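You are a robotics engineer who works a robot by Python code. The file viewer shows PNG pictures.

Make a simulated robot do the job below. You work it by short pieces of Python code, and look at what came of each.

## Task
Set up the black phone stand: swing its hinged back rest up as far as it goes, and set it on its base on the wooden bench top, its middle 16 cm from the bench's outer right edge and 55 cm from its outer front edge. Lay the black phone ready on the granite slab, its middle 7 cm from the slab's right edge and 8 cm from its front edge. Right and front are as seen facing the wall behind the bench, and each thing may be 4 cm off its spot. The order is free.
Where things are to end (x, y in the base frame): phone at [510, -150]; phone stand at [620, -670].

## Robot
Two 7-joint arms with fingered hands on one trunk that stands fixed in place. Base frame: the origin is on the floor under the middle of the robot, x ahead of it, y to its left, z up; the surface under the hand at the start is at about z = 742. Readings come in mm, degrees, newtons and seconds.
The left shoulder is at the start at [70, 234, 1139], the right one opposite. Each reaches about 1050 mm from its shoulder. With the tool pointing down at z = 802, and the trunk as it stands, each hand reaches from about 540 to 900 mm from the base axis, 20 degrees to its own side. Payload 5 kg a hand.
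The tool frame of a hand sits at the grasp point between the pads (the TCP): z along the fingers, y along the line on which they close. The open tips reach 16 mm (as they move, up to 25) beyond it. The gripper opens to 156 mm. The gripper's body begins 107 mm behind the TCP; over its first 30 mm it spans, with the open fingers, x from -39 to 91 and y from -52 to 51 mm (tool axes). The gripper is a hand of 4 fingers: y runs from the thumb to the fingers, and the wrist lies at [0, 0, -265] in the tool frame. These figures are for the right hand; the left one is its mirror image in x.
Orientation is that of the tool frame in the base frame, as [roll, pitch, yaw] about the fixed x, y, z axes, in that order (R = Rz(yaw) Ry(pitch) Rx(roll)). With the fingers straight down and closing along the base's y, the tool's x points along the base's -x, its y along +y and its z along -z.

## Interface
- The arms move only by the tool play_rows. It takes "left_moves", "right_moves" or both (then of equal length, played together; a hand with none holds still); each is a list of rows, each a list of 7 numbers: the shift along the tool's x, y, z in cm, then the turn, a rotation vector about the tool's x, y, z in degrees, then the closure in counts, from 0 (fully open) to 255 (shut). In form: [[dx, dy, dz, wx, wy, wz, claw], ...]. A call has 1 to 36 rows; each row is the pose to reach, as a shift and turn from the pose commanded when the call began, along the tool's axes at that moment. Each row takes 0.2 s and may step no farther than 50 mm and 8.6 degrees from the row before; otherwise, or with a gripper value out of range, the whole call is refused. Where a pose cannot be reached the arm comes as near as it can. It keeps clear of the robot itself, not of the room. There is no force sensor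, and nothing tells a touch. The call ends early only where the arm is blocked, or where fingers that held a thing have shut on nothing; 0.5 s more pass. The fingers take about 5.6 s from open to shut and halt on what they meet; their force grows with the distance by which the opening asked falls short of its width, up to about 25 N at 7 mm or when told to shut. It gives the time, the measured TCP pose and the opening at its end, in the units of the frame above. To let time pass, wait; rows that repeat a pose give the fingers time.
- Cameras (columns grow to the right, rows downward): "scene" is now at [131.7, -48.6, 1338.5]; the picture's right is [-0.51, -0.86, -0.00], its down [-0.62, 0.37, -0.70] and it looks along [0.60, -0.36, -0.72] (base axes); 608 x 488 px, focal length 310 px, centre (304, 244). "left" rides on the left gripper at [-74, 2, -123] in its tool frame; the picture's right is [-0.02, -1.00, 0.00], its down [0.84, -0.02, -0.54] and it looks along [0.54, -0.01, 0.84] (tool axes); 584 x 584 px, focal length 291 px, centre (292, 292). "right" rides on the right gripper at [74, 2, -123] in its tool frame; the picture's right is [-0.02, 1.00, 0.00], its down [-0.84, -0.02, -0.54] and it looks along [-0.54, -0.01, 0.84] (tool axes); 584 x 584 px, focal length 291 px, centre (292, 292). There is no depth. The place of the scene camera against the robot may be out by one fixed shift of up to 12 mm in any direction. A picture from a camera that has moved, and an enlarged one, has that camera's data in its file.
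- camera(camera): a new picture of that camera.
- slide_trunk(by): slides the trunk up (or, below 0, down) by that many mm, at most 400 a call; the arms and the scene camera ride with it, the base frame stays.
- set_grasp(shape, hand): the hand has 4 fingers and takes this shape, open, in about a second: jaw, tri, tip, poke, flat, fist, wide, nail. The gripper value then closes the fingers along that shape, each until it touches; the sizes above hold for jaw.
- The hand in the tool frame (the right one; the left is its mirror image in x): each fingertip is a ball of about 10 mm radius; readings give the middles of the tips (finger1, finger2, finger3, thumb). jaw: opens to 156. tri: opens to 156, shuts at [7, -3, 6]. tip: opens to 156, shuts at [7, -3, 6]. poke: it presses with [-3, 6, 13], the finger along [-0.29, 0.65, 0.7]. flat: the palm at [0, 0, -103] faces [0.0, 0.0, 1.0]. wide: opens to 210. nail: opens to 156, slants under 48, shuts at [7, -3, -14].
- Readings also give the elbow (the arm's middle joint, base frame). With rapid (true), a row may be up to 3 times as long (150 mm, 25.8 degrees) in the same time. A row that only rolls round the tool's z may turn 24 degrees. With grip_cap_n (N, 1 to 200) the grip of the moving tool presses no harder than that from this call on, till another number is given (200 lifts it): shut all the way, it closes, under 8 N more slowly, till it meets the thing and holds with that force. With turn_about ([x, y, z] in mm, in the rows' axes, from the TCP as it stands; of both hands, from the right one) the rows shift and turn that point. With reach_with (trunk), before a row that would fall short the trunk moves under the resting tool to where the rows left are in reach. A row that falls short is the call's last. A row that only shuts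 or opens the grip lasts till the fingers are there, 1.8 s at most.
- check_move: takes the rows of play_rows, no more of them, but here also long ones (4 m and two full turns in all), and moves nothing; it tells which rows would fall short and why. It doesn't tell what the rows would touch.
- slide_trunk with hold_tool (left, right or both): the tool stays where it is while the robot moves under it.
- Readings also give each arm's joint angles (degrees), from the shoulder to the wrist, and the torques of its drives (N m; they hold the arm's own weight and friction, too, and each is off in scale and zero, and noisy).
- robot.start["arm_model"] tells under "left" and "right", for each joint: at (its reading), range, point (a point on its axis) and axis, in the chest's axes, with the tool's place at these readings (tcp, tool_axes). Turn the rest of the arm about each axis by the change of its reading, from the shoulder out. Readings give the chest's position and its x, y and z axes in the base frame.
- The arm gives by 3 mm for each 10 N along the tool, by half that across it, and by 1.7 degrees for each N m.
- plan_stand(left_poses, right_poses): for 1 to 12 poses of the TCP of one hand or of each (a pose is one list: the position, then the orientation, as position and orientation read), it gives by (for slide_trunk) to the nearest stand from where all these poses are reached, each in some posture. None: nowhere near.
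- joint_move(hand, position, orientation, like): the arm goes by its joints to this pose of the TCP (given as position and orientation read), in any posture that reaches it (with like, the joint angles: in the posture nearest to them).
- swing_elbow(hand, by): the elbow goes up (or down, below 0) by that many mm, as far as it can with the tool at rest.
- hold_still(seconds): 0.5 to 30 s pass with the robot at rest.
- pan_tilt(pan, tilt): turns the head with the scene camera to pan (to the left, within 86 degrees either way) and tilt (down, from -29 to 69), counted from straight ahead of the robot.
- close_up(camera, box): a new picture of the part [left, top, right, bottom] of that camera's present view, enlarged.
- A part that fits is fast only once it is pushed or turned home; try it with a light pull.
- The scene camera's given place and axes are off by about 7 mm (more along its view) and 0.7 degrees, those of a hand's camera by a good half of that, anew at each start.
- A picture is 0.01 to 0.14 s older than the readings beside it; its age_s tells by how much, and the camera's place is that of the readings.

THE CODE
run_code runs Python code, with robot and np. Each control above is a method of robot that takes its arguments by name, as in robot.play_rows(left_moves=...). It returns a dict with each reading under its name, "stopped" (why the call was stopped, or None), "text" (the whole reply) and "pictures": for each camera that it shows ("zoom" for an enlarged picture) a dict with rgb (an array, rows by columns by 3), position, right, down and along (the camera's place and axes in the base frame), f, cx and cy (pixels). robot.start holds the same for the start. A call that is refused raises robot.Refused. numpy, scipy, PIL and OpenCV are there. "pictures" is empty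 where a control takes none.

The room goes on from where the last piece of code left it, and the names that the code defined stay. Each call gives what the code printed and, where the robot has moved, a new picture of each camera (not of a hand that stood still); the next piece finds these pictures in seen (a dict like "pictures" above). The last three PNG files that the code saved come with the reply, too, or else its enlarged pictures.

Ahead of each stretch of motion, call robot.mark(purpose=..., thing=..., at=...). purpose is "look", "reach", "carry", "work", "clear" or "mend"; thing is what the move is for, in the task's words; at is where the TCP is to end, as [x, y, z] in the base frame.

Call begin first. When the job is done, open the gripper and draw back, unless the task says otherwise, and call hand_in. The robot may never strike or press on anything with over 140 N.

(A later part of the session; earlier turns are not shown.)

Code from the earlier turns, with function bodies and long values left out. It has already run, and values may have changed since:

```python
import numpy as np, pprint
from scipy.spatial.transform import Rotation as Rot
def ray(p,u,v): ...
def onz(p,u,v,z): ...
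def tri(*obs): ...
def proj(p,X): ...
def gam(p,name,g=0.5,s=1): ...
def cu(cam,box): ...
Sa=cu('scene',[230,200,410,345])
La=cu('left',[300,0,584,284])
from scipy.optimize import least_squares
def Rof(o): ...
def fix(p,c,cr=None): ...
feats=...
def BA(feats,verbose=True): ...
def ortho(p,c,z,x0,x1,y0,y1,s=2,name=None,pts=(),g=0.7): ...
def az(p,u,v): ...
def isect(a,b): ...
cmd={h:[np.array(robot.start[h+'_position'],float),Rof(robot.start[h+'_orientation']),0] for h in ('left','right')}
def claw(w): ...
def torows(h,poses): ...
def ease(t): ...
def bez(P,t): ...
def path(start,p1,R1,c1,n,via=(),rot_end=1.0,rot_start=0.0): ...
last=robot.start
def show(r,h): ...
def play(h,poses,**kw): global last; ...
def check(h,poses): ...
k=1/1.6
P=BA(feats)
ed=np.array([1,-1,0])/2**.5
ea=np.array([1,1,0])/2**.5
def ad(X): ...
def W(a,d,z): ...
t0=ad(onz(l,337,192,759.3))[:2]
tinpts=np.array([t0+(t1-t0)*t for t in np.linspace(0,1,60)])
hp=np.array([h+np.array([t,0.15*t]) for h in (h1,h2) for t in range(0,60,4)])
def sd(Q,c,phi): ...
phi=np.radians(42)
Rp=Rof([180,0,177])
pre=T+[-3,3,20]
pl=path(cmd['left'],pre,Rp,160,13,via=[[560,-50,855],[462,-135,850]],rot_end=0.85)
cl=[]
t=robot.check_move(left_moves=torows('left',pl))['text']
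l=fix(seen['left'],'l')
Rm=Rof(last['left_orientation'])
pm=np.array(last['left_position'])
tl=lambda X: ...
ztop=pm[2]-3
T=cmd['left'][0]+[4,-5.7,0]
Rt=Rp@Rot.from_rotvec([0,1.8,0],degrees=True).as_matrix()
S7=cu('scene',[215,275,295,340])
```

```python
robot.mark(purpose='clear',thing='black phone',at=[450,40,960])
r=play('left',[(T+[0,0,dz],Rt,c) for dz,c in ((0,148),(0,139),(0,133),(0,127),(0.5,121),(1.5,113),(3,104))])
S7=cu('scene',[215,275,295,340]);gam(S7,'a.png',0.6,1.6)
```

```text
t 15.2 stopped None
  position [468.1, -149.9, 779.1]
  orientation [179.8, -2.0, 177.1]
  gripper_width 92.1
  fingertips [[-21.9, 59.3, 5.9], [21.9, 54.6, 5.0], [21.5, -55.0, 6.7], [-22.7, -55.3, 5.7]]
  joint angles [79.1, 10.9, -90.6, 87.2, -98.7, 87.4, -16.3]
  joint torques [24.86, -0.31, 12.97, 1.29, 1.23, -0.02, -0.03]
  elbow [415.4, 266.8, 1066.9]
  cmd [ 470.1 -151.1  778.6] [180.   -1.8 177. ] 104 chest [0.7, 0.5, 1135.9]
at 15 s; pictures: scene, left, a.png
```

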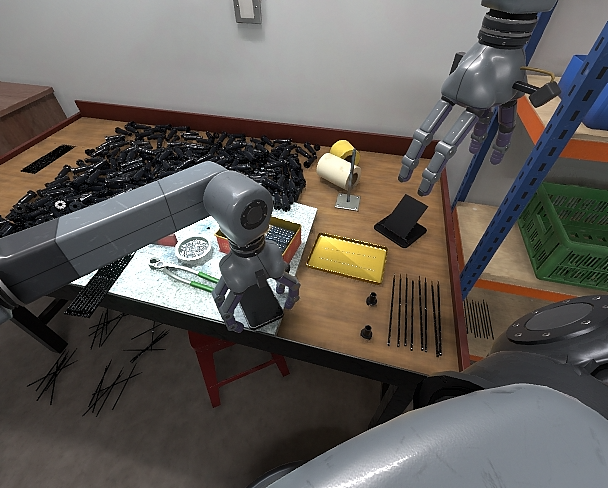

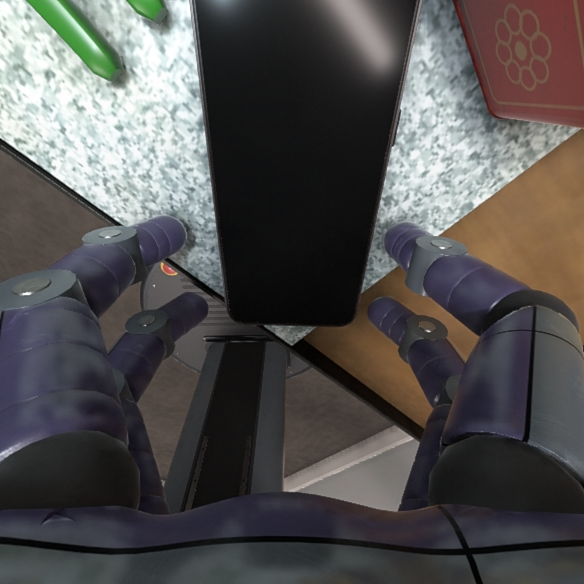

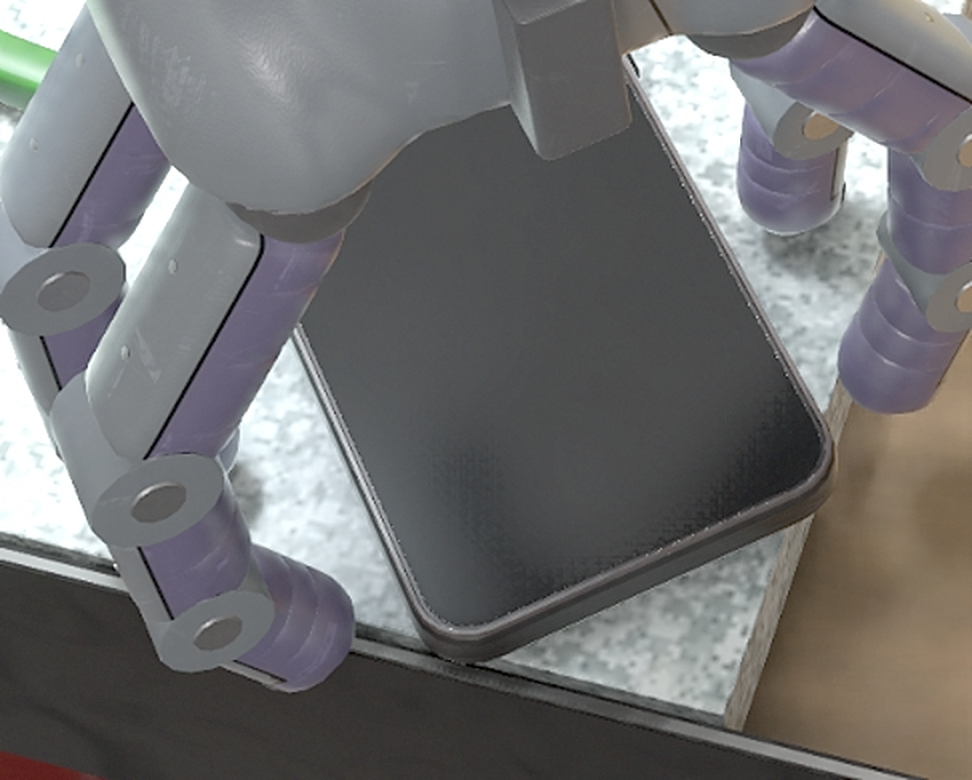

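```python
robot.mark(purpose='clear',thing='black phone',at=[460,0,930])
pl=path(cmd['left'],[460,0,930],Rof([180,0,177]),104,10,via=[T+[0,0,130]])
pl=[(p,R,c) for (p,R,_),c in zip(pl,(104,102,96,88,80,72,64,56,48,40))]
r=play('left',pl)
S8=cu('scene',[205,250,305,345]);ortho(S8,'s',769,370,620,-300,0,3,'a.png',[(510,-150)])
S9=cu('scene',[365,188,440,255]);gam(S9,'b.png',0.45,1.6)
R2=cu('right',[178,212,278,312]);gam(R2,'c.png',0.45,1.6)
show(r,'right')
```

```text
t 17.7 stopped None
  position [458.4, 0.7, 931.1]
  orientation [-179.7, -0.1, 177.0]
  gripper_width 128.5
  fingertips [[-22.3, 75.6, 5.5], [21.7, 75.2, 5.2], [22.2, -74.9, 5.8], [-22.4, -74.9, 6.1]]
  joint angles [87.6, 35.8, -80.0, 109.4, -88.8, 98.5, -19.3]
  joint torques [23.28, 2.23, 11.98, -0.81, 1.16, -0.01, -0.1]
  elbow [373.5, 412.0, 1132.8]
  cmd [460.   0. 930.] [180.   0. 177.] 40 chest [0.7, 0.3, 1136.0]
t 17.7 stopped None
  position [381.6, -500.5, 1051.4]
  orientation [179.9, -0.1, 179.9]
  gripper_width 156.2
  fingertips [[22.5, 87.0, 6.7], [-21.9, 87.0, 6.2], [-22.4, -86.4, 6.0], [21.7, -87.2, 6.2]]
  joint angles [28.5, 143.5, -36.8, 113.9, -46.2, 77.1, 78.2]
  joint torques [5.34, 13.04, 9.14, -6.99, 0.82, 0.07, 0.03]
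  elbow [-34.8, -459.4, 1389.2]
  cmd [ 381.4 -500.1 1051.7] [180.   -0.1 179.9] 0 chest [0.7, 0.3, 1136.0]
at 18 s; pictures: scene, left, a.png, b.png, c.png
```

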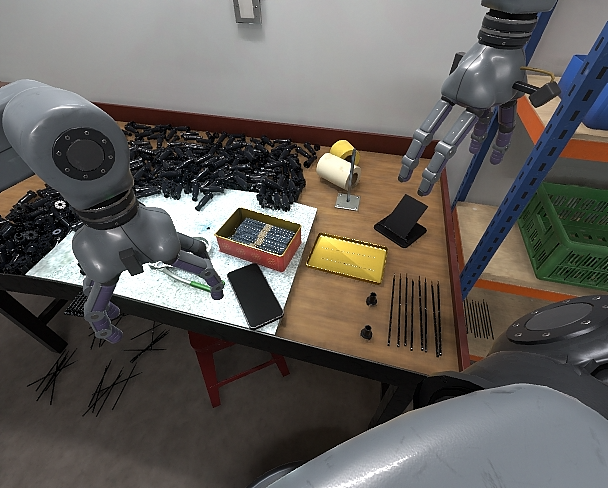

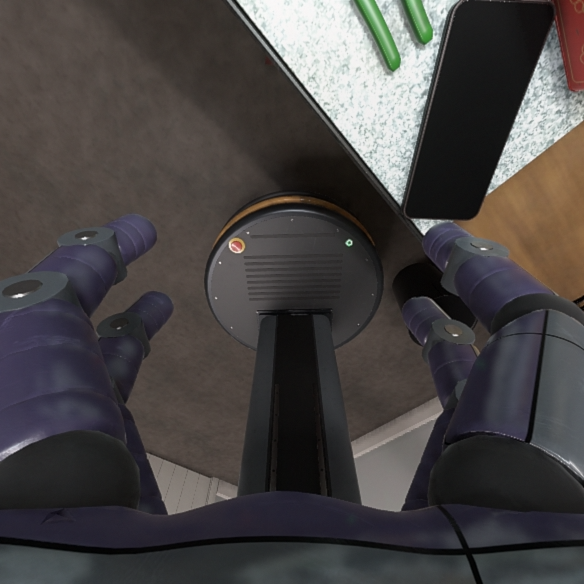

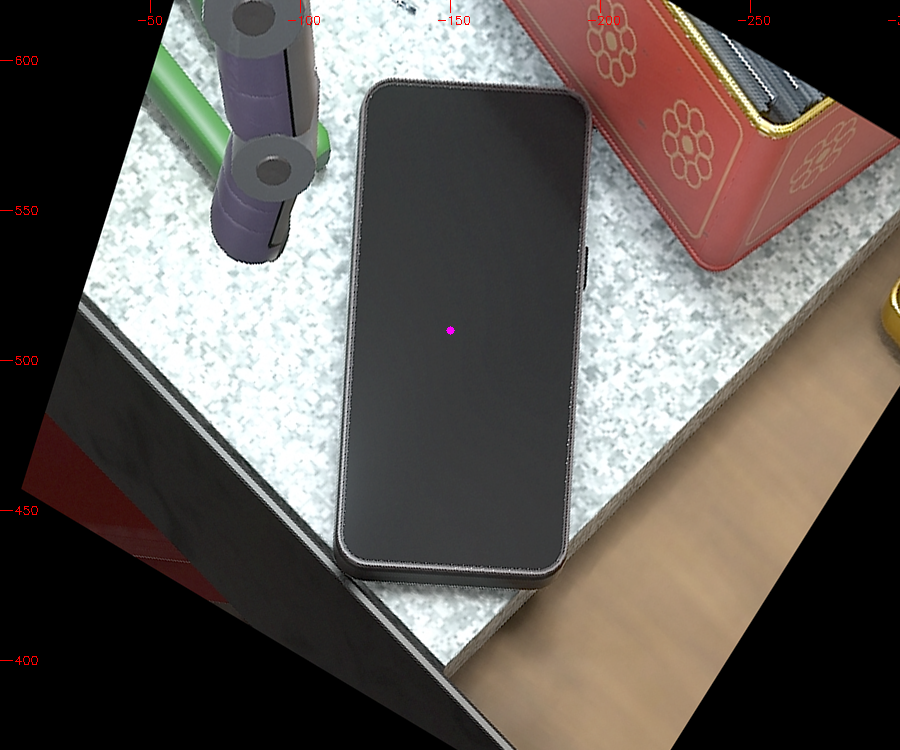

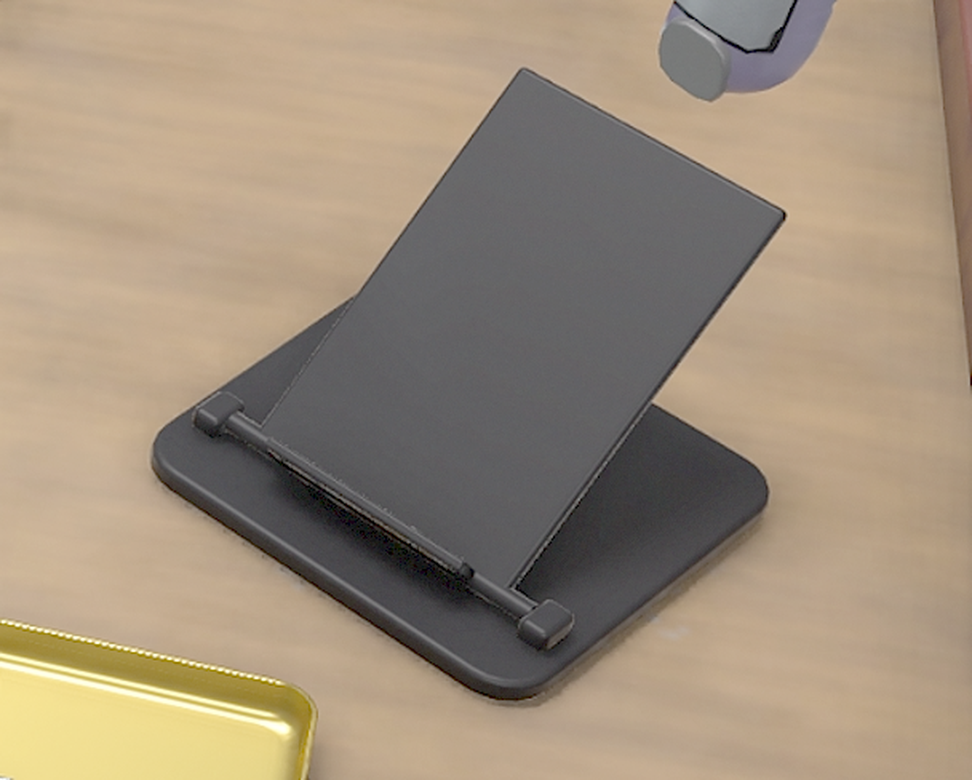

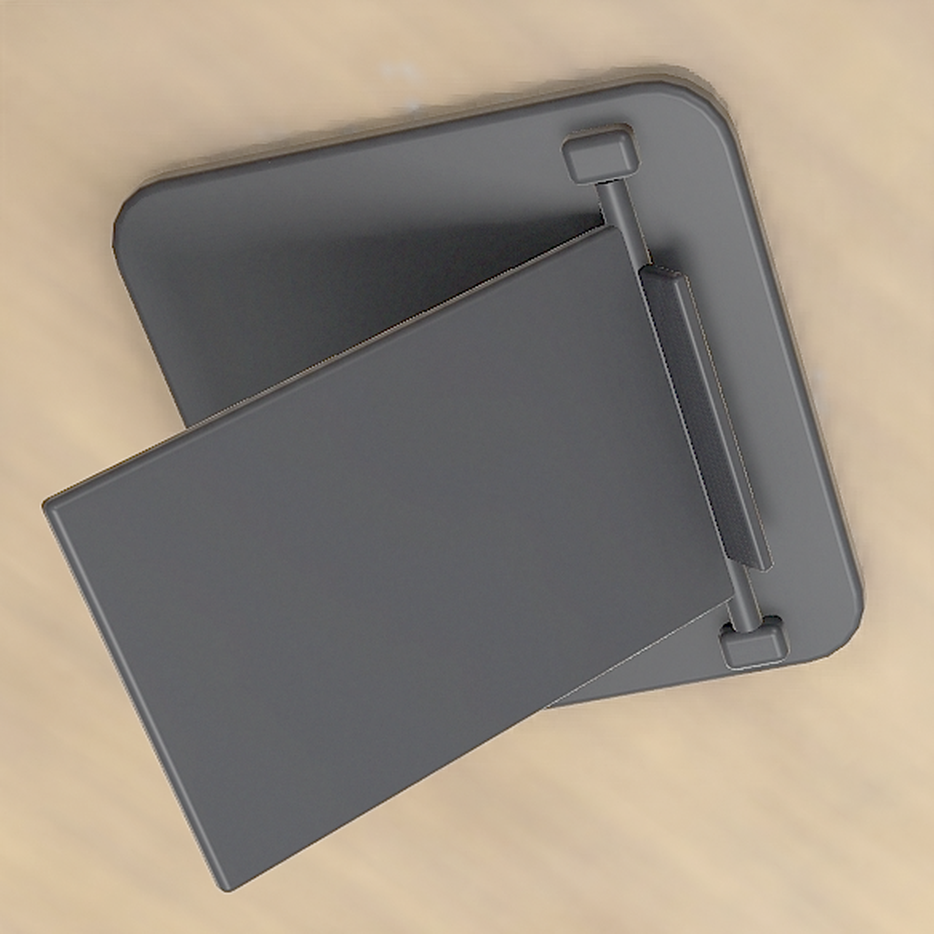

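```python
s=fix(S9,'s');r_=fix(R2,'r')
Q={}
for n,a,b in [('ta',(783,212),(47,508)),('tb',(523,70),(228,889)),('ha',(547,617),(601,160)),('hb',(217,406),(755,650)),('ba',(508,586),(616,229)),('bb',(264,425),(733,596)),('lipa',(466,568),(680,277)),('lipb',(270,441),(766,568)),('spot',(676,630),(406,74))]:
    Q[n],e=tri((s,a[0]*k,a[1]*k),(r_,b[0]*k,b[1]*k));print(n,Q[n],e)
ax=Q['hb']-Q['ha']+Q['tb']-Q['ta'];ax[2]=0;ax/=np.linalg.norm(ax);bk=np.array([ax[1],-ax[0],0]);ez=np.array([0,0,1.])
H=(Q['ha']+Q['hb'])/2;print('yaw',np.degrees(np.arctan2(ax[1],ax[0])),H)
st=lambda X:np.array([(X-H)@ax,(X-H)@bk,X[2]])
for n in Q: print(n,st(Q[n]))
for u,v in [(400,135),(160,365),(800,370),(650,690)]: print('base',st(onz(r_,u*k,v*k,746)))
```

```text
ta [ 488.2 -647.1  823.1] [0.3, 0.3]
tb [ 556.8 -634.   823. ] [0.1, 0.1]
ha [ 462.5 -572.7  755.5] [0.1, 0.1]
hb [ 555.7 -556.1  754.4] [0.1, 0.1]
ba [ 474.  -571.5  756.1] [0.1, 0.1]
bb [ 542.6 -558.5  757.5] [0.0, 0.0]
lipa [ 479.1 -560.9  763.4] [0.6, 0.6]
lipb [ 534.1 -551.6  762.6] [0.2, 0.2]
spot [ 450.7 -604.5  745. ] [0.3, 0.3]
yaw 10.391888242305157 [ 509.1 -564.4  754.9]
ta [-35.5  77.6 823.1]
tb [ 34.4  77.1 823. ]
ha [-47.4  -0.2 755.5]
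hb [ 47.4   0.2 754.4]
ba [-35.8   0.7 756.1]
bb [ 34.    0.3 757.5]
lipa [-28.9  -8.8 763.4]
lipb [ 26.9  -8.1 762.6]
spot [-64.6  28.9 745. ]
base [-55.  33. 746.]
base [-24.5  87.1 746. ]
base [ -0.7 -20.2 746. ]
base [ 56.2  23.6 746. ]
at 18 s; pictures: none, as the robot has not moved
```

```python
S10=cu('scene',[430,180,570,345]);gam(S10,'a.png',0.6,1.6)
R3=cu('right',[50,70,210,230]);gam(R3,'b.png',0.6,1.6)
```

```text
at 18 s; pictures: a.png, b.png
```

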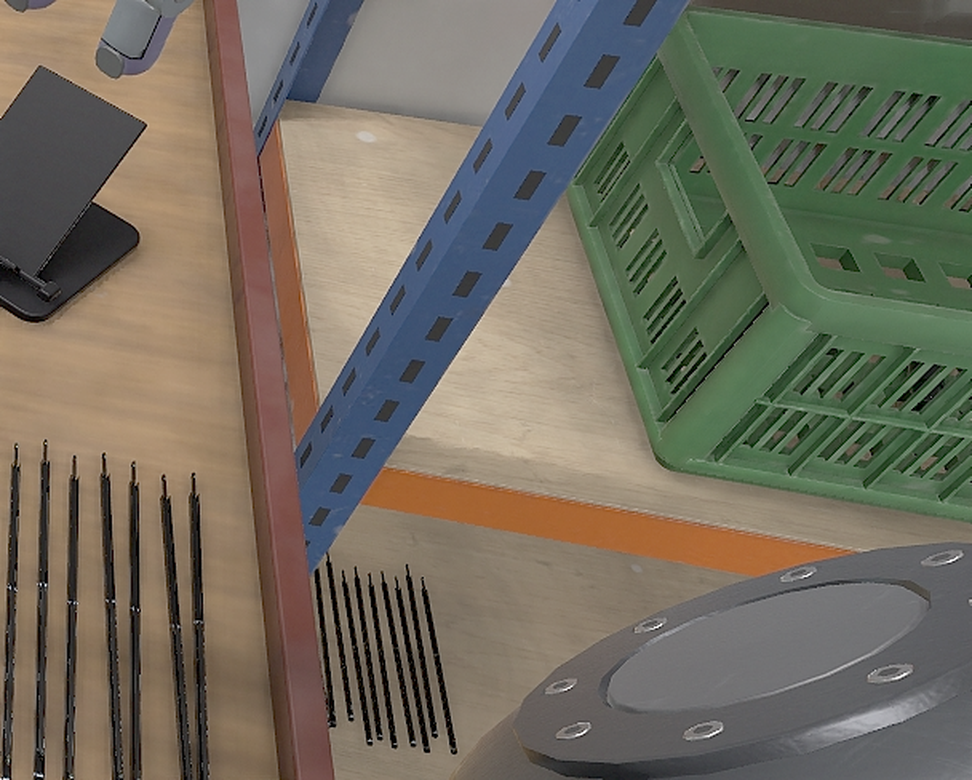

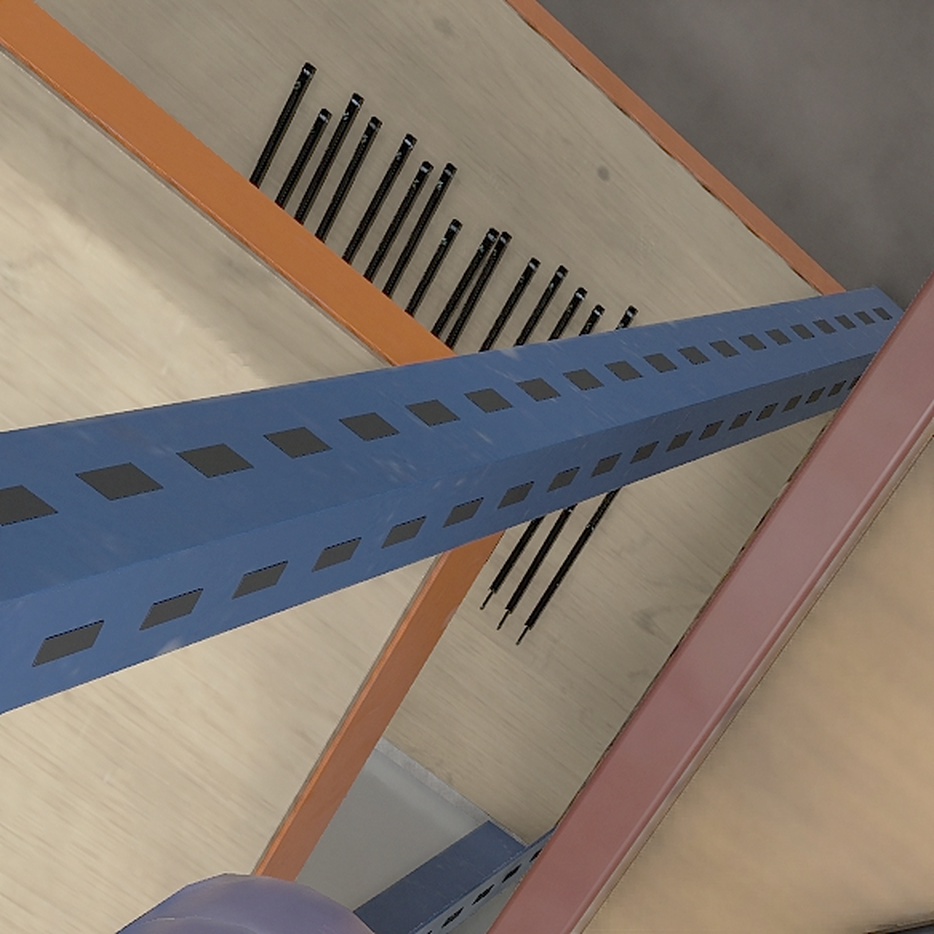

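```python
s=fix(S10,'s');r_=fix(R3,'r')
for n,a,b in [('beamtop',(385,467),(400,365)),('beambot',(360,503),(457,354)),('hole',(363,448),(433,412)),('hole3',(437,328),(213,460)),('hole3b',(437,328),(295,441)),('hole3c',(437,328),(118,481))]:
    X,e=tri((s,a[0]*k,a[1]*k),(r_,b[0]*k,b[1]*k));print(n,X,e,X[0]+X[1])
H[2]=752.7
def uvec(th): th=np.radians(th);return np.cos(th)*bk+np.sin(th)*ez
def Rhand(psi):
    z=-uvec(psi);x=-ax;return np.array([x,np.cross(z,x),z]).T
def pose(th,psi,rc=88,H_=None):
    R=Rhand(psi);return (H if H_ is None else H_)+rc*uvec(th)-R@[0,0,6],R
for psi in (55,60):
    p,R=pose(41,psi);print(p,Rot.from_matrix(R).as_euler('xyz',degrees=True),'wrist',p+R@[0,0,-265])
    check('right',[(p+R@[0,0,-40],R,150),(p,R,150),(*pose(70,85),150),(*pose(90,105),150),(*pose(75,85,88,H+[105,-73,0]),150)])
```

```text
beamtop [ 340.3 -810.3  571.1] [1.7, 1.7] -470.0036091823548
beambot [ 340.6 -811.3  530. ] [1.2, 1.2] -470.78788279929466
hole [ 352.9 -796.4  586.2] [1.1, 1.1] -443.5753323643496
hole3 [ 353.7 -797.5  699.3] [0.3, 0.3] -443.77621882727004
hole3b [ 344.3 -758.2  731.1] [3.3, 3.3] -413.8509278395379
hole3c [ 365.9 -849.3  657.8] [4.0, 4.0] -483.37453394148326
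[ 521.7 -633.1  815.3] [ 145.     0.  -169.6] wrist [ 549.1 -782.6 1032.4]
every row is in reach
right fingertips at the last pose, as now bent (base frame): [[581.0, -578.0, 845.0], [624.0, -570.0, 845.0], [656.0, -741.0, 830.0], [613.0, -749.0, 830.0]]
[ 521.6 -632.6  815.6] [ 150.     0.  -169.6] wrist [ 545.5 -763.  1045.1]
every row is in reach
right fingertips at the last pose, as now bent (base frame): [[581.0, -578.0, 845.0], [624.0, -570.0, 845.0], [656.0, -741.0, 830.0], [613.0, -749.0, 830.0]]
at 18 s; pictures: scene
```

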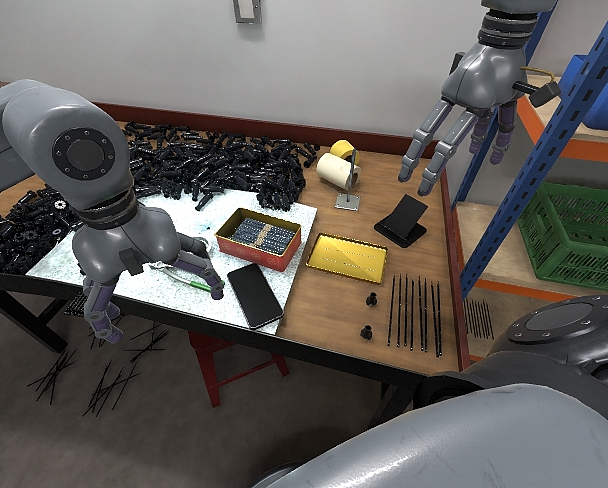

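```python
AM=robot.start['arm_model']
def fk(h,q,chest=np.array([0.7,0.3,1136.])):
    m=AM[h];R=np.eye(3);t=np.zeros(3);pts=[]
    for a,p,q0,qi in zip(m['axis'],m['point'],m['at'],q):
        a=np.array(a);p=np.array(p);pts.append(R@p+t+chest)
        Ri=Rot.from_rotvec(a/np.linalg.norm(a)*np.radians(qi-q0)).as_matrix()
        t=R@(p-Ri@p)+t;R=R@Ri
    return R@np.array(m['tcp'])+t+chest,R@np.array(m['tool_axes']).T,np.array(pts)
def ik(h,p,R,q0):
    lo,hi=np.array(AM[h]['range']).T
    def f(q):
        a,b,_=fk(h,q);return np.r_[a-p,5*Rot.from_matrix(b.T@R).as_rotvec(degrees=True),0.02*(q-q0)]
    s=least_squares(f,np.clip(q0,lo+.01,hi-.01),bounds=(lo,hi));return s.x,np.abs(s.fun[:6]).max()
def segd(a,b,c):
    a,b,c=a[:2],b[:2],np.array(c);t=np.clip((c-a)@(b-a)/((b-a)@(b-a)),0,1);return np.linalg.norm(a+t*(b-a)-c)
PSI0=57
pg,Rg=pose(41,PSI0);ppre=pg+48*uvec(48)
pr=path(cmd['right'],ppre,Rg,claw(56),18,via=[[520,-620,980],ppre+45*uvec(70)])
q=np.array(last['right_joint angles'])
for p,R,c in pr+[(pg,Rg,170)]:
    q,e=ik('right',p,R,q);pts=fk('right',q)[2];w=156*(1-c/255)/2+10
    tips=[st(p+R@[0,y,6]) for y in (w,-w)]
    print(p,q,'elb',pts[3],'post',round(segd(pts[4],pts[5],[367,-784])),'wrist-rack',round((pts[5][0]+pts[5][1]+417)*.707),tips[0],tips[1][1:])
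```

```text
[ 383.4 -501.8 1050.7] [ 28.1 143.2 -36.7 113.2 -46.1  77.4  77.9] elb [ -33.2 -459.3 1386.4] post 280 wrist-rack 211 [ -97.  -168.  1045.1] [  -0.4 1044.2]
[ 389.  -506.7 1047.7] [ 27.2 142.  -36.7 111.7 -45.9  77.5  77.1] elb [ -26.9 -465.  1383.7] post 271 wrist-rack 209 [ -93.2 -159.6 1043.3] [   2.7 1040. ]
[ 397.7 -514.5 1042.8] [ 25.7 140.1 -36.7 109.3 -45.6  77.8  75.8] elb [ -16.9 -473.7 1379.1] post 258 wrist-rack 205 [ -87.  -147.8 1040.2] [   9.1 1033.5]
[ 409.  -524.7 1036.2] [ 23.6 137.5 -36.5 106.1 -45.1  78.2  74. ] elb [  -3.9 -484.7 1372.2] post 240 wrist-rack 201 [ -79.  -133.2 1035.8] [  18.2 1024.7]
[ 422.1 -537.  1027.9] [ 21.1 134.5 -36.  102.  -44.6  78.9  71.8] elb [  11.6 -497.3 1362.7] post 220 wrist-rack 196 [ -69.5 -116.1 1030. ] [  29.6 1013.9]
[ 436.5 -550.9 1017.9] [ 18.  131.  -35.   97.3 -43.9  79.9  69.2] elb [  29.2 -510.5 1350.4] post 198 wrist-rack 190 [ -59.2  -97.1 1022.6] [  42.7 1001.4]
[ 451.5 -566.2 1006.2] [ 14.2 127.3 -33.3  91.9 -43.2  81.3  66.3] elb [  48.4 -523.6 1335.4] post 175 wrist-rack 182 [ -48.5  -76.5 1013.5] [ 57.  987.1]
[ 466.5 -582.2  992.9] [  9.5 123.4 -30.6  85.9 -42.5  83.   63.2] elb [  68.9 -535.7 1317.8] post 152 wrist-rack 175 [ -38.   -55.  1002.7] [ 72.  971.4]
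[ 480.8 -598.6  978. ] [  3.3 119.7 -26.6  79.4 -41.5  84.9  59.7] elb [  90.5 -545.7 1298.8] post 130 wrist-rack 166 [-28.1 -33.3 990.1] [ 87.  954.3]
[ 493.9 -614.6  961.7] [ -4.8 116.7 -21.3  72.5 -39.7  86.9  55.7] elb [ 113.4 -552.3 1280.5] post 112 wrist-rack 157 [-19.3 -11.9 975.9] [101.4 936.2]
[ 505.2 -629.8  944.4] [-15.  115.2 -15.3  65.6 -36.5  88.5  51.1] elb [ 137.8 -554.8 1264.9] post 98 wrist-rack 148 [-12.    8.2 960.2] [114.6 917.4]
[ 514.3 -643.2  926.2] [-26.2 115.1  -9.7  58.9 -31.7  90.1  46.1] elb [ 163.1 -553.8 1251. ] post 89 wrist-rack 139 [ -6.4  26.4 943.4] [125.8 898.1]
[ 521.  -654.3  907.9] [-37.1 115.7  -5.3  52.5 -26.2  91.7  41.2] elb [ 187.1 -550.9 1236.1] post 84 wrist-rack 131 [ -2.6  41.6 925.9] [134.2 879.2]
[ 525.3 -662.1  890.2] [-46.7 116.7  -2.   46.8 -20.9  93.5  37.1] elb [ 207.3 -547.6 1219.8] post 82 wrist-rack 124 [ -0.5  53.1 908.6] [139.1 861.3]
[ 527.3 -666.1  874.3] [-54.4 117.5   0.4  42.4 -16.4  95.   33.9] elb [ 222.  -544.6 1204.2] post 82 wrist-rack 119 [  0.2  60.4 892.7] [140.2 845.6]
[ 527.8 -666.7  861.8] [-59.6 118.1   1.9  39.7 -13.3  96.   31.9] elb [ 230.7 -542.6 1192.2] post 83 wrist-rack 117 [  0.2  63.9 879.7] [137.8 833.7]
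[ 527.6 -665.3  853.8] [-62.2 118.3   2.6  38.6 -11.6  96.5  30.9] elb [ 234.6 -541.7 1185.6] post 84 wrist-rack 116 [  0.1  65.1 870.8] [133.7 826.7]
[ 527.4 -664.5  851.1] [-63.  118.4   2.9  38.3 -11.2  96.6  30.6] elb [ 235.7 -541.4 1183.7] post 84 wrist-rack 116 [  0.   66.7 866.8] [130.4 825.4]
[ 521.6 -632.9  815.5] [-57.5 116.1   1.7  49.  -15.3  88.9  33.4] elb [ 219.2 -548.3 1192.1] post 92 wrist-rack 134 [  0.   36.2 830. ] [ 96.6 790.8]
at 18 s; pictures: none, as the robot has not moved
```

```python
PSI0=58
pg,Rg=pose(41,PSI0);ppre=pg+10*bk+62*ez
pr=path(cmd['right'],ppre,Rhand(63),claw(58),18,via=[ppre+[-5,10,95]])
q=np.array(last['right_joint angles']);dm=[]
for p,R,c in pr:
    q,e=ik('right',p,R,q);pts=fk('right',q)[2];dm.append(segd(pts[4],pts[5],[367,-784]))
print(min(dm))
t=robot.check_move(right_moves=torows('right',pr))['text'];print(t)
if 'every row' in t and min(dm)>92:
    robot.mark(purpose='reach',thing="phone stand's back rest",at=pg.tolist())
    r=play('right',pr)
    pts=fk('right',r['right_joint angles'],np.array(r['chest position']))[2];print(pts,segd(pts[4],pts[5],[367,-784]))
    S11=cu('scene',[365,178,450,255]);gam(S11,'a.png',0.45,1.6)
```

```text
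90.72303855069802
every row is in reach
right fingertips at the last pose, as now bent (base frame): [[487.0, -568.0, 912.0], [531.0, -560.0, 912.0], [559.0, -712.0, 833.0], [516.0, -720.0, 833.0]]
at 18 s; pictures: scene
```

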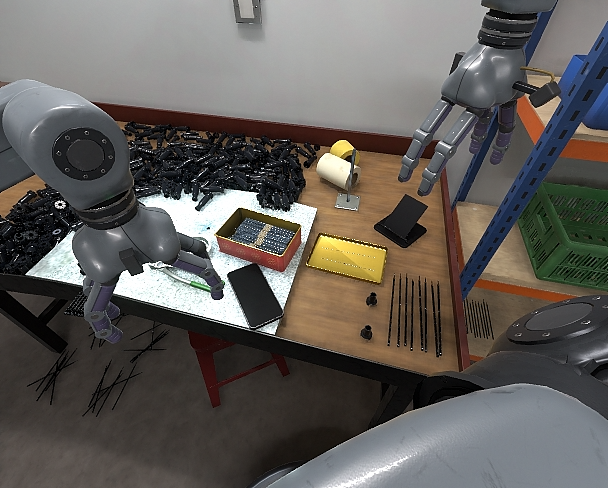

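```python
pr=path(cmd['right'],ppre,Rhand(69),claw(58),18,via=[ppre+[-5,15,90]])
q=np.array(last['right_joint angles']);dm=[]
for p,R,c in pr:
    q,e=ik('right',p,R,q);pts=fk('right',q)[2];dm.append(segd(pts[4],pts[5],[367,-784]))
print(min(dm))
t=robot.check_move(right_moves=torows('right',pr))['text'];print(t)
if 'every row' in t and min(dm)>92:
    robot.mark(purpose='reach',thing="phone stand's back rest",at=pg.tolist())
    r=play('right',pr)
    pts=fk('right',r['right_joint angles'],np.array(r['chest position']))[2];print(pts,segd(pts[4],pts[5],[367,-784]))
    S11=cu('scene',[365,178,450,255]);gam(S11,'a.png',0.45,1.6)
```

```text
100.09530781571387
every row is in reach
right fingertips at the last pose, as now bent (base frame): [[487.0, -565.0, 903.0], [530.0, -557.0, 903.0], [560.0, -716.0, 841.0], [516.0, -724.0, 841.0]]
t 21.8 stopped None
  position [523.2, -643.2, 876.3]
  orientation [159.3, 0.2, -169.7]
  gripper_width 57.0
  fingertips [[21.9, 38.7, 6.2], [-21.4, 38.2, 6.2], [-21.6, -37.7, 6.2], [21.6, -39.5, 6.9]]
  joint angles [-33.1, 108.9, 2.8, 59.6, -43.1, 86.1, 47.4]
  joint torques [17.85, 18.92, 10.03, -4.38, 0.91, 0.33, 0.05]
  elbow [160.4, -566.0, 1219.3]
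  cmd [ 523.4 -642.7  877.5] [ 159.     0.  -169.6] 160.19230769230768 chest [0.3, -0.1, 1138.9]
[[  70.2 -156.9 1139. ]
 [  70.2 -233.5 1139. ]
 [  88.8 -333.2 1167.6]
 [ 160.6 -565.4 1217.9]
 [ 264.  -655.4 1193.4]
 [ 540.  -734.8 1125.2]
 [ 536.7 -715.7 1073.7]] 95.09847530757959
at 22 s; pictures: scene, right, a.png
```

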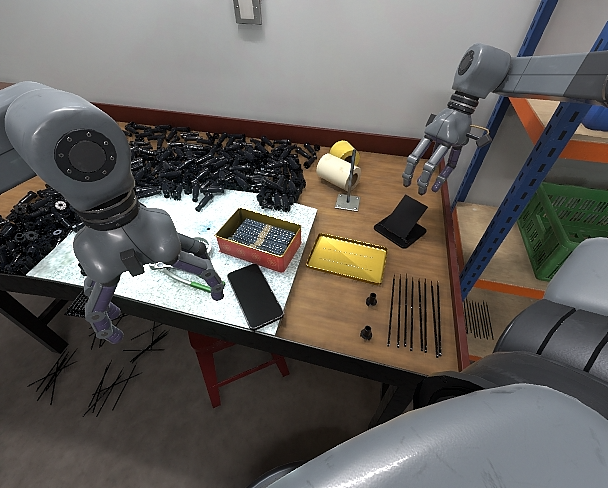

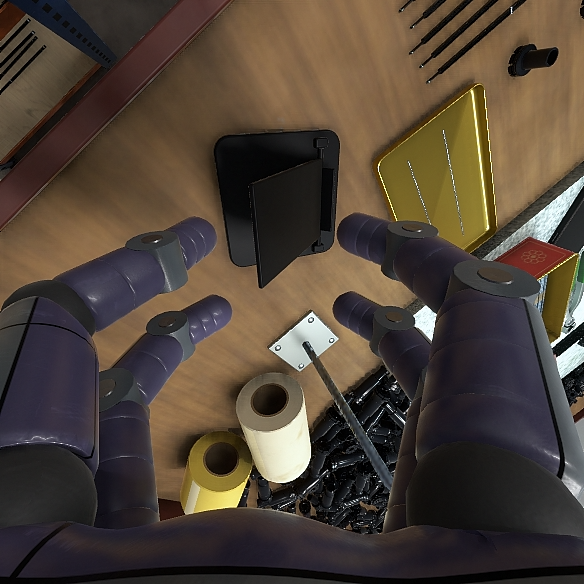

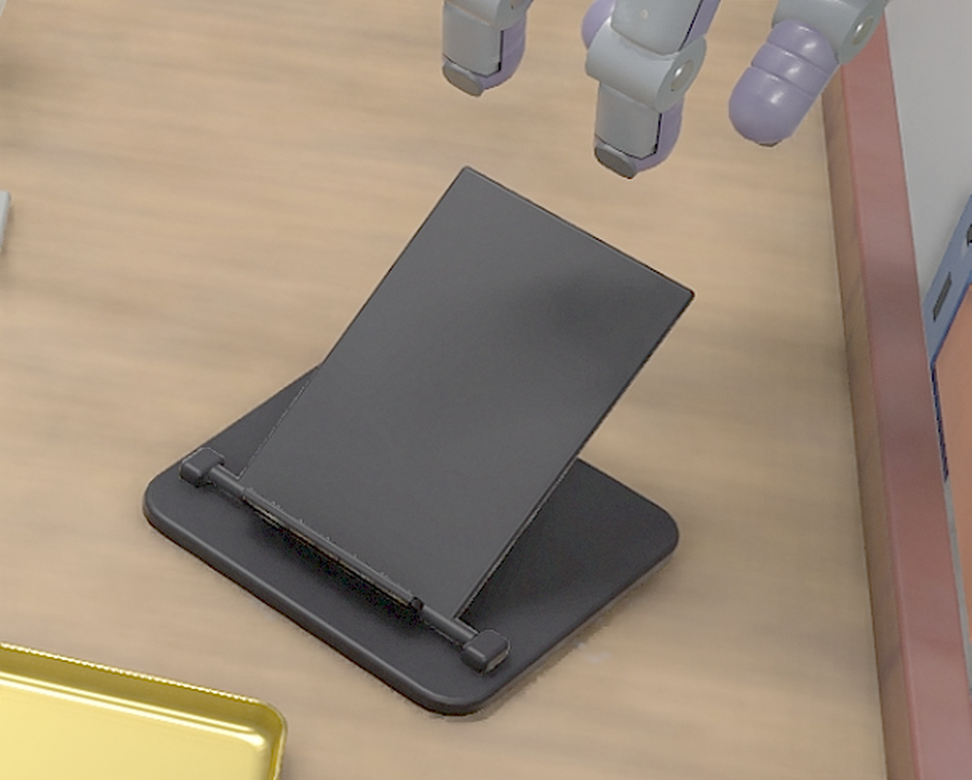

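```python
R4=cu('right',[190,120,370,300]);gam(R4,'a.png',0.45,1.6)
r4=fix(R4,'r')
for n in Q: print(n,proj(r4,Q[n])*1.6)
q,e=ik('right',pg,Rg,np.array(last['right_joint angles']));pts=fk('right',q)[2];print(q,segd(pts[4],pts[5],[367,-784]))
```

```text
ta [343.3 348.8]
tb [393.3 875.2]
ha [703.9 123.2]
hb [680.5 672.5]
ba [697.6 203.8]
bb [689.6 613.1]
lipa [769.1 252. ]
lipb [744.8 579. ]
spot [503.6   2. ]
[-58.3 112.5  10.   49.1 -23.6  89.2  36.6] 87.44598501453191
at 22 s; pictures: a.png
```

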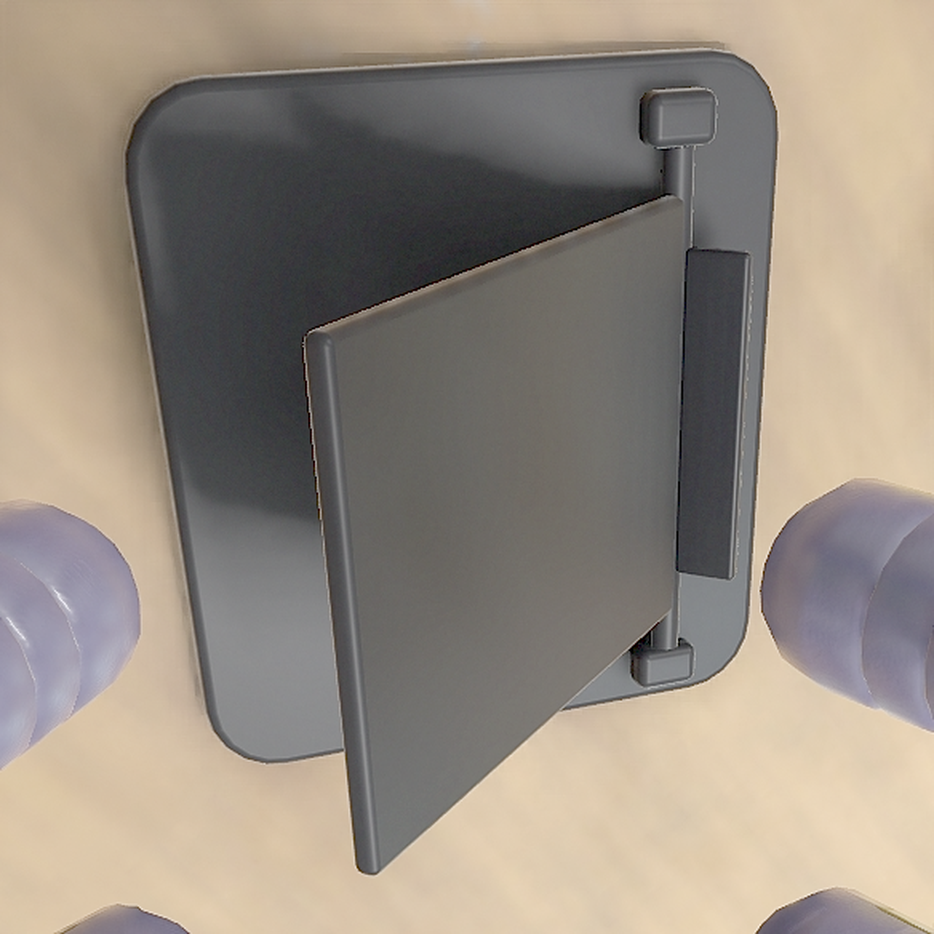

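```python
for n,a,b,c in [('ta',(783,212),(47,508),(326,337)),('tb',(523,70),(228,889),(375,871)),('ha',(547,617),(601,160),(682,119)),('hb',(217,406),(755,650),(666,666)),('ba',(508,586),(616,229),(678,201)),('bb',(264,425),(733,596),(673,608)),('lipa',(466,568),(680,277),(749,254)),('lipb',(270,441),(766,568),(731,577))]:
    feats[n]=[('s',S9,a[0]*k,a[1]*k),('r',R2,b[0]*k,b[1]*k),('r',R4,c[0]*k,c[1]*k)]
R4f=seen['right']
feats['b1']=feats['b1'][:2]+[('r',R4f,554,56)]
feats['sc']=feats['sc'][:2]+[('r',R4f,310.5,319.5)]
P=BA(feats)
for n in ('ta','tb','ha','hb','ba','bb'): print(n,st(P[n]),st(tri(*[(fix(p,c),u,v) for c,p,u,v in feats[n][1:]])[0]))
```

```text
n1a [ 541.2 -349.2  741. ] [0.6, 0.1, 0.5]
n1b [ 435.8 -441.2  741.3] [0.3, 0.4, 0.3]
n2a [ 568.2 -374.4  739.2] [0.2, 0.2]
b1 [ 368.8 -377.   771.8] [0.5, 0.3, 0.3]
b2 [ 312.6 -315.6  771.5] [0.0, 0.0]
f1 [ 556.2 -223.5  786.5] [0.2, 0.2]
f2 [ 590.  -200.   784.2] [0.4, 0.4]
p1 [ 572.  -108.2  763.2] [0.2, 0.2]
p2 [555.8 -86.2 763.7] [0.1, 0.3, 0.2]
ta [ 487.5 -648.9  820.5] [0.4, 0.4, 0.2]
tb [ 557.2 -636.3  819.6] [0.1, 0.2, 0.3]
ha [ 462.3 -575.   750.8] [0.2, 0.3, 0.3]
hb [ 555.6 -558.2  750. ] [0.3, 0.1, 0.4]
sc [ 648.9 -546.4  743.3] [0.2, 0.4, 0.3]
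slabback [ 692.6 -439.1  755. ] [1.1, 1.1]
drill1 [646.7 -97.9 757.3] [0.1, 0.1]
drill2 [ 627.3 -135.4  757.6] [0.1, 0.1]
tinrim [ 680.1 -132.6  814.4] [0.5, 0.5]
tinfoot [ 679.6 -132.6  757.8] [0.3, 0.3]
barT [746.6 -48.1 796.5] [0.1, 0.1]
barT2 [752.9 -54.5 796.9] [0.4, 0.4]
rivet [698.3   3.3 770.3] [0.2, 0.2]
scrL [677.   -2.2 787. ] [0.4, 0.4]
scrR [628.7 -51.8 787.8] [0.3, 0.3]
ba [ 474.  -573.7  751.7] [0.2, 0.2, 0.1]
bb [ 542.8 -560.8  752.9] [0.2, 0.2, 0.3]
lipa [ 479.9 -562.9  758.9] [0.8, 0.4, 0.5]
lipb [ 534.4 -553.5  758.8] [0.2, 0.0, 0.2]
{'s': [6.5, 7.47, -13.26, -0.81, 0.25, 0.2], 'r': [2.57, -0.51, 0.31, 0.43, -0.08, 0.26], 'l': [1.57, -1.4, -0.04, -0.05, 0.3, -0.13]}
ta [-36.5  79.2 820.5] [-36.6  79.3 820.7]
tb [ 34.4  79.4 819.6] [ 34.2  79.5 819.6]
ha [-47.9   2.  750.8] [-47.7   1.9 750.5]
hb [ 46.8   2.4 750. ] [ 46.9   2.4 750. ]
ba [-36.1   2.9 751.7] [-36.    2.8 751.4]
bb [ 33.8   2.6 752.9] [ 33.9   2.5 752.8]
at 22 s; pictures: none, as the robot has not moved
```

```python
H=H+2*bk-0.7*ax;H[2]=750.5
pg,Rg=pose(41,PSI0,87)
robot.mark(purpose='reach',thing="phone stand's back rest",at=pg.tolist())
r=play('right',path(cmd['right'],pg,Rg,claw(34),8,via=[pg+11*bk+14*ez]))
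pts=fk('right',r['right_joint angles'],np.array(r['chest position']))[2];print(segd(pts[4],pts[5],[367,-784]))
S11=cu('scene',[365,178,450,255]);gam(S11,'a.png',0.45,1.6)
R5=cu('right',[190,90,470,370]);gam(R5,'b.png',0.45,1.6)
```

```text
t 23.7 stopped None
  position [522.2, -635.1, 813.0]
  orientation [147.9, 0.1, -169.4]
  gripper_width 31.9
  fingertips [[21.4, 21.7, 5.2], [-21.7, 21.0, 4.5], [-22.5, -21.5, 5.4], [21.8, -24.3, 5.0]]
  joint angles [-59.9, 112.7, 10.7, 48.6, -22.9, 88.9, 35.9]
  joint torques [18.46, 11.56, 7.44, -6.79, 1.15, 0.59, -0.06]
  elbow [209.6, -554.7, 1182.0]
  cmd [ 521.2 -634.2  812.7] [ 148.     0.  -169.6] 199.42307692307693 chest [0.3, -0.1, 1138.9]
87.62313477774808
at 24 s; pictures: scene, right, a.png, b.png
```

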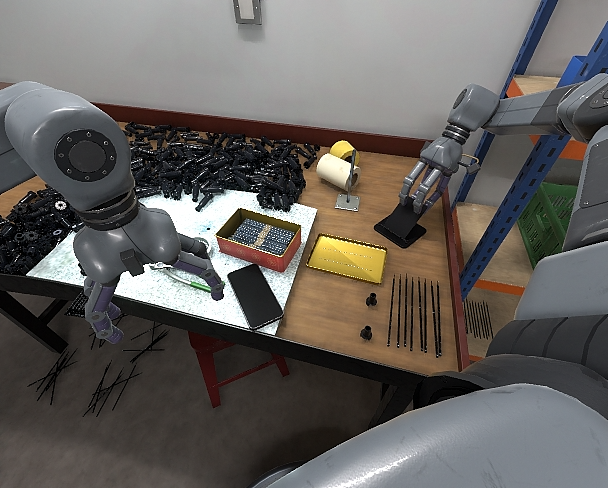

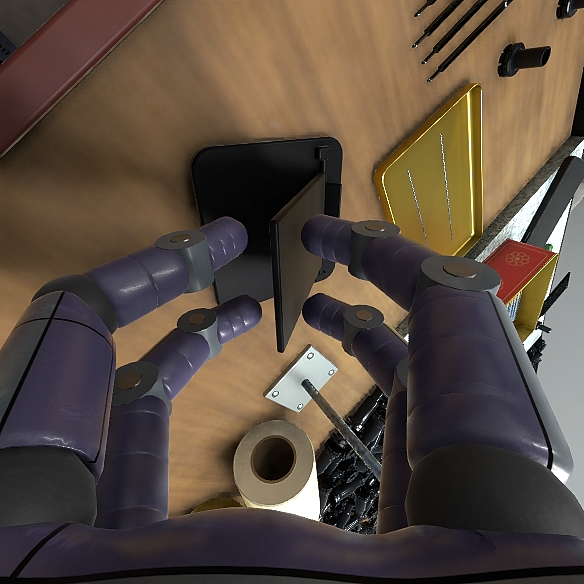

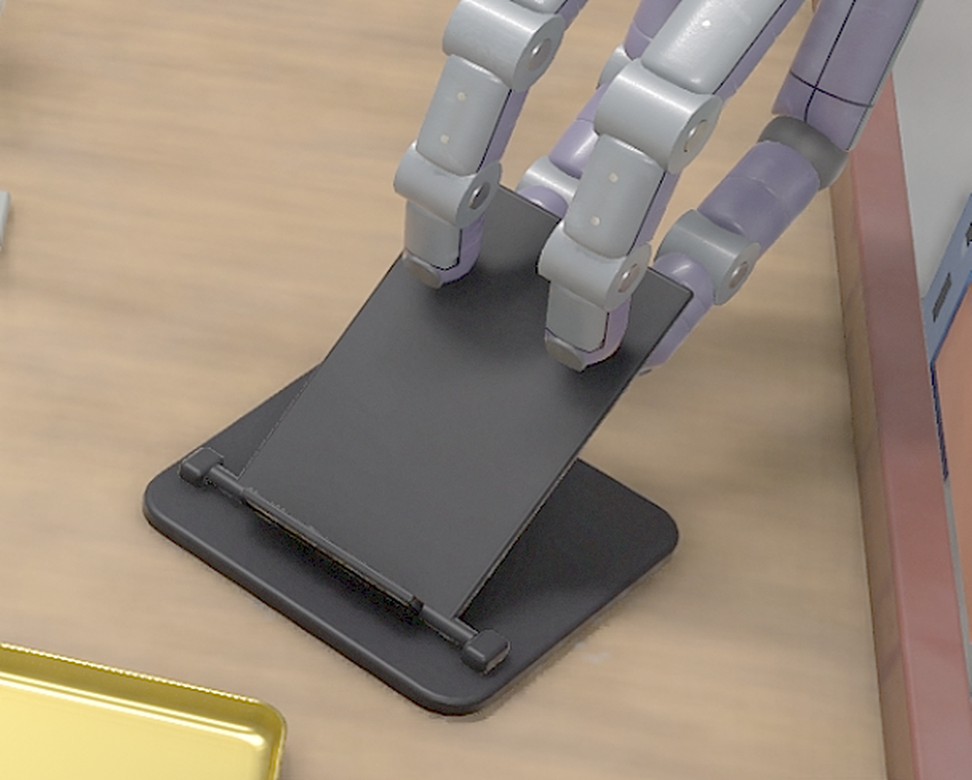

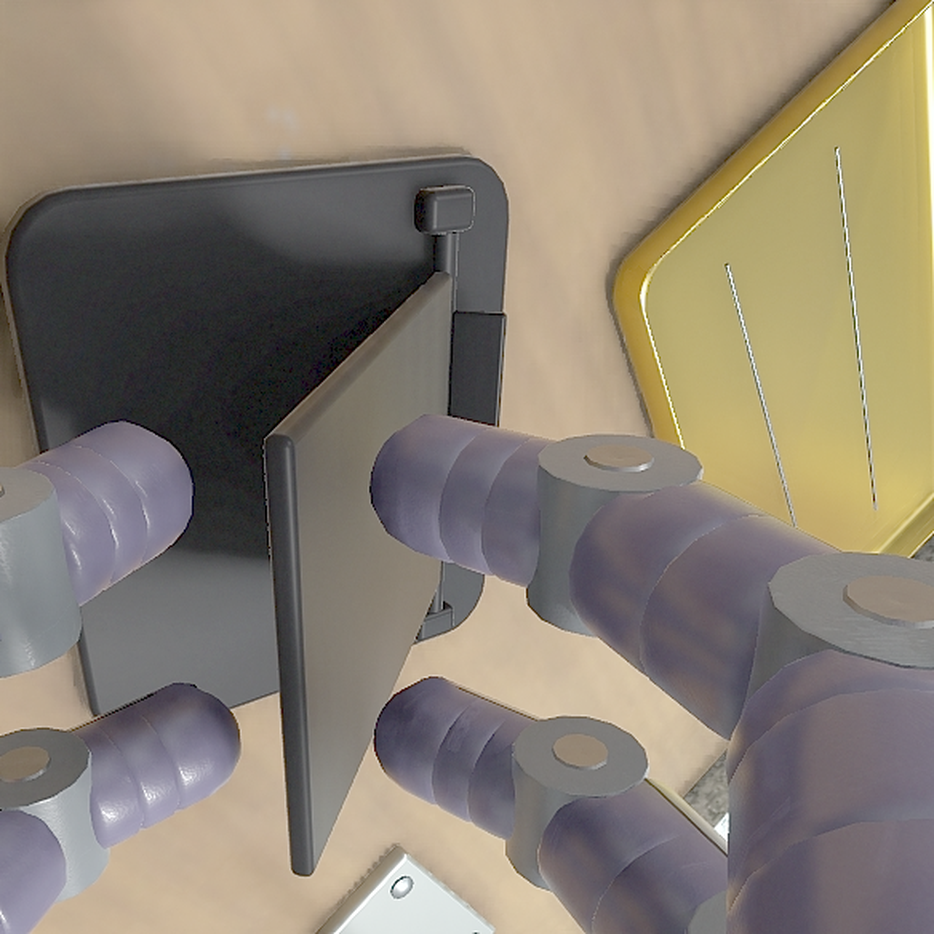

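```python
r5=fix(R5,'r');Rm=Rof(last['right_orientation']);pm=np.array(last['right_position'])
tl=lambda X:Rm.T@(X-pm)
for n,uv in [('ta',(289,441)),('tb',(309,871)),('ha',(452,209)),('ba',(447,276)),('lipa',(504,316))]:
    X,e=tri((r5,uv[0]*k,uv[1]*k),*[(fix(p,c),u,v) for c,p,u,v in feats[n]])
    o,d=ray(r5,uv[0]*k,uv[1]*k);Y=o+d*((X-o)@d)
    print(n,proj(r5,P[n])*1.6,st(Y),tl(Y),e)
for uv,x in [((437,482),22),((127,487),22),((432,737),-22),((183,742),-22)]:
    o,d=ray(r5,uv[0]*k,uv[1]*k);o=tl(o);d=Rm.T@d;print('tip',o+d*(6-o[2])/d[2])
```

```text
ta [294.9 445.6] [-36.2  77.5 819.7] [37.1 -2.7 -9.7] [0.6, 0.6, 0.3, 0.3]
tb [313.3 881.3] [ 34.1  77.3 818.1] [-33.3  -3.6  -8.2] [1.1, 0.3, 0.3, 0.6]
ha [455.4 214. ] [-48.1   0.5 750.3] [48.8 25.7 90. ] [0.9, 0.5, 0.5, 0.1]
ba [452.5 278.4] [-35.9   1.6 750.8] [36.6 25.  89. ] [0.8, 0.4, 0.4, 0.4]
lipa [509.4 317.6] [-28.   -7.9 758.1] [28.7 36.9 87.9] [0.6, 0.8, 0.6, 0.6]
tip [25.3 16.3  6. ]
tip [ 25.8 -26.4   6. ]
tip [-18.1  16.5   6. ]
tip [-18.  -23.8   6. ]
at 24 s; pictures: none, as the robot has not moved
```

```python
pg2=pg+Rg@[-1,3.5,0]
robot.mark(purpose='reach',thing="phone stand's back rest",at=pg2.tolist())
r=play('right',[(pg2,Rg,208),(pg2,Rg,255)])
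def look():
    global Sx,Rx
    Sx=cu('scene',[365,178,450,255]);gam(Sx,'a.png',0.45,1.6)
    Rx=cu('right',[150,90,430,370]);gam(Rx,'b.png',0.45,1.6)
look()
```

```text
t 25.8 stopped None
  position [521.8, -630.7, 815.0]
  orientation [147.7, 0.2, -169.5]
  gripper_width 0.3
  fingertips [[21.9, 8.6, 6.0], [-21.3, 7.6, 5.0], [-22.3, -8.9, 6.2], [22.0, -7.7, 6.7]]
  joint angles [-58.9, 112.4, 10.5, 49.3, -23.3, 88.8, 36.4]
  joint torques [18.62, 11.65, 7.95, -6.28, 0.95, 0.61, -0.03]
  elbow [202.9, -554.5, 1185.4]
  cmd [ 521.6 -631.1  814.5] [ 148.     0.  -169.6] 255 chest [0.3, -0.1, 1138.9]
at 26 s; pictures: scene, right, a.png, b.png
```

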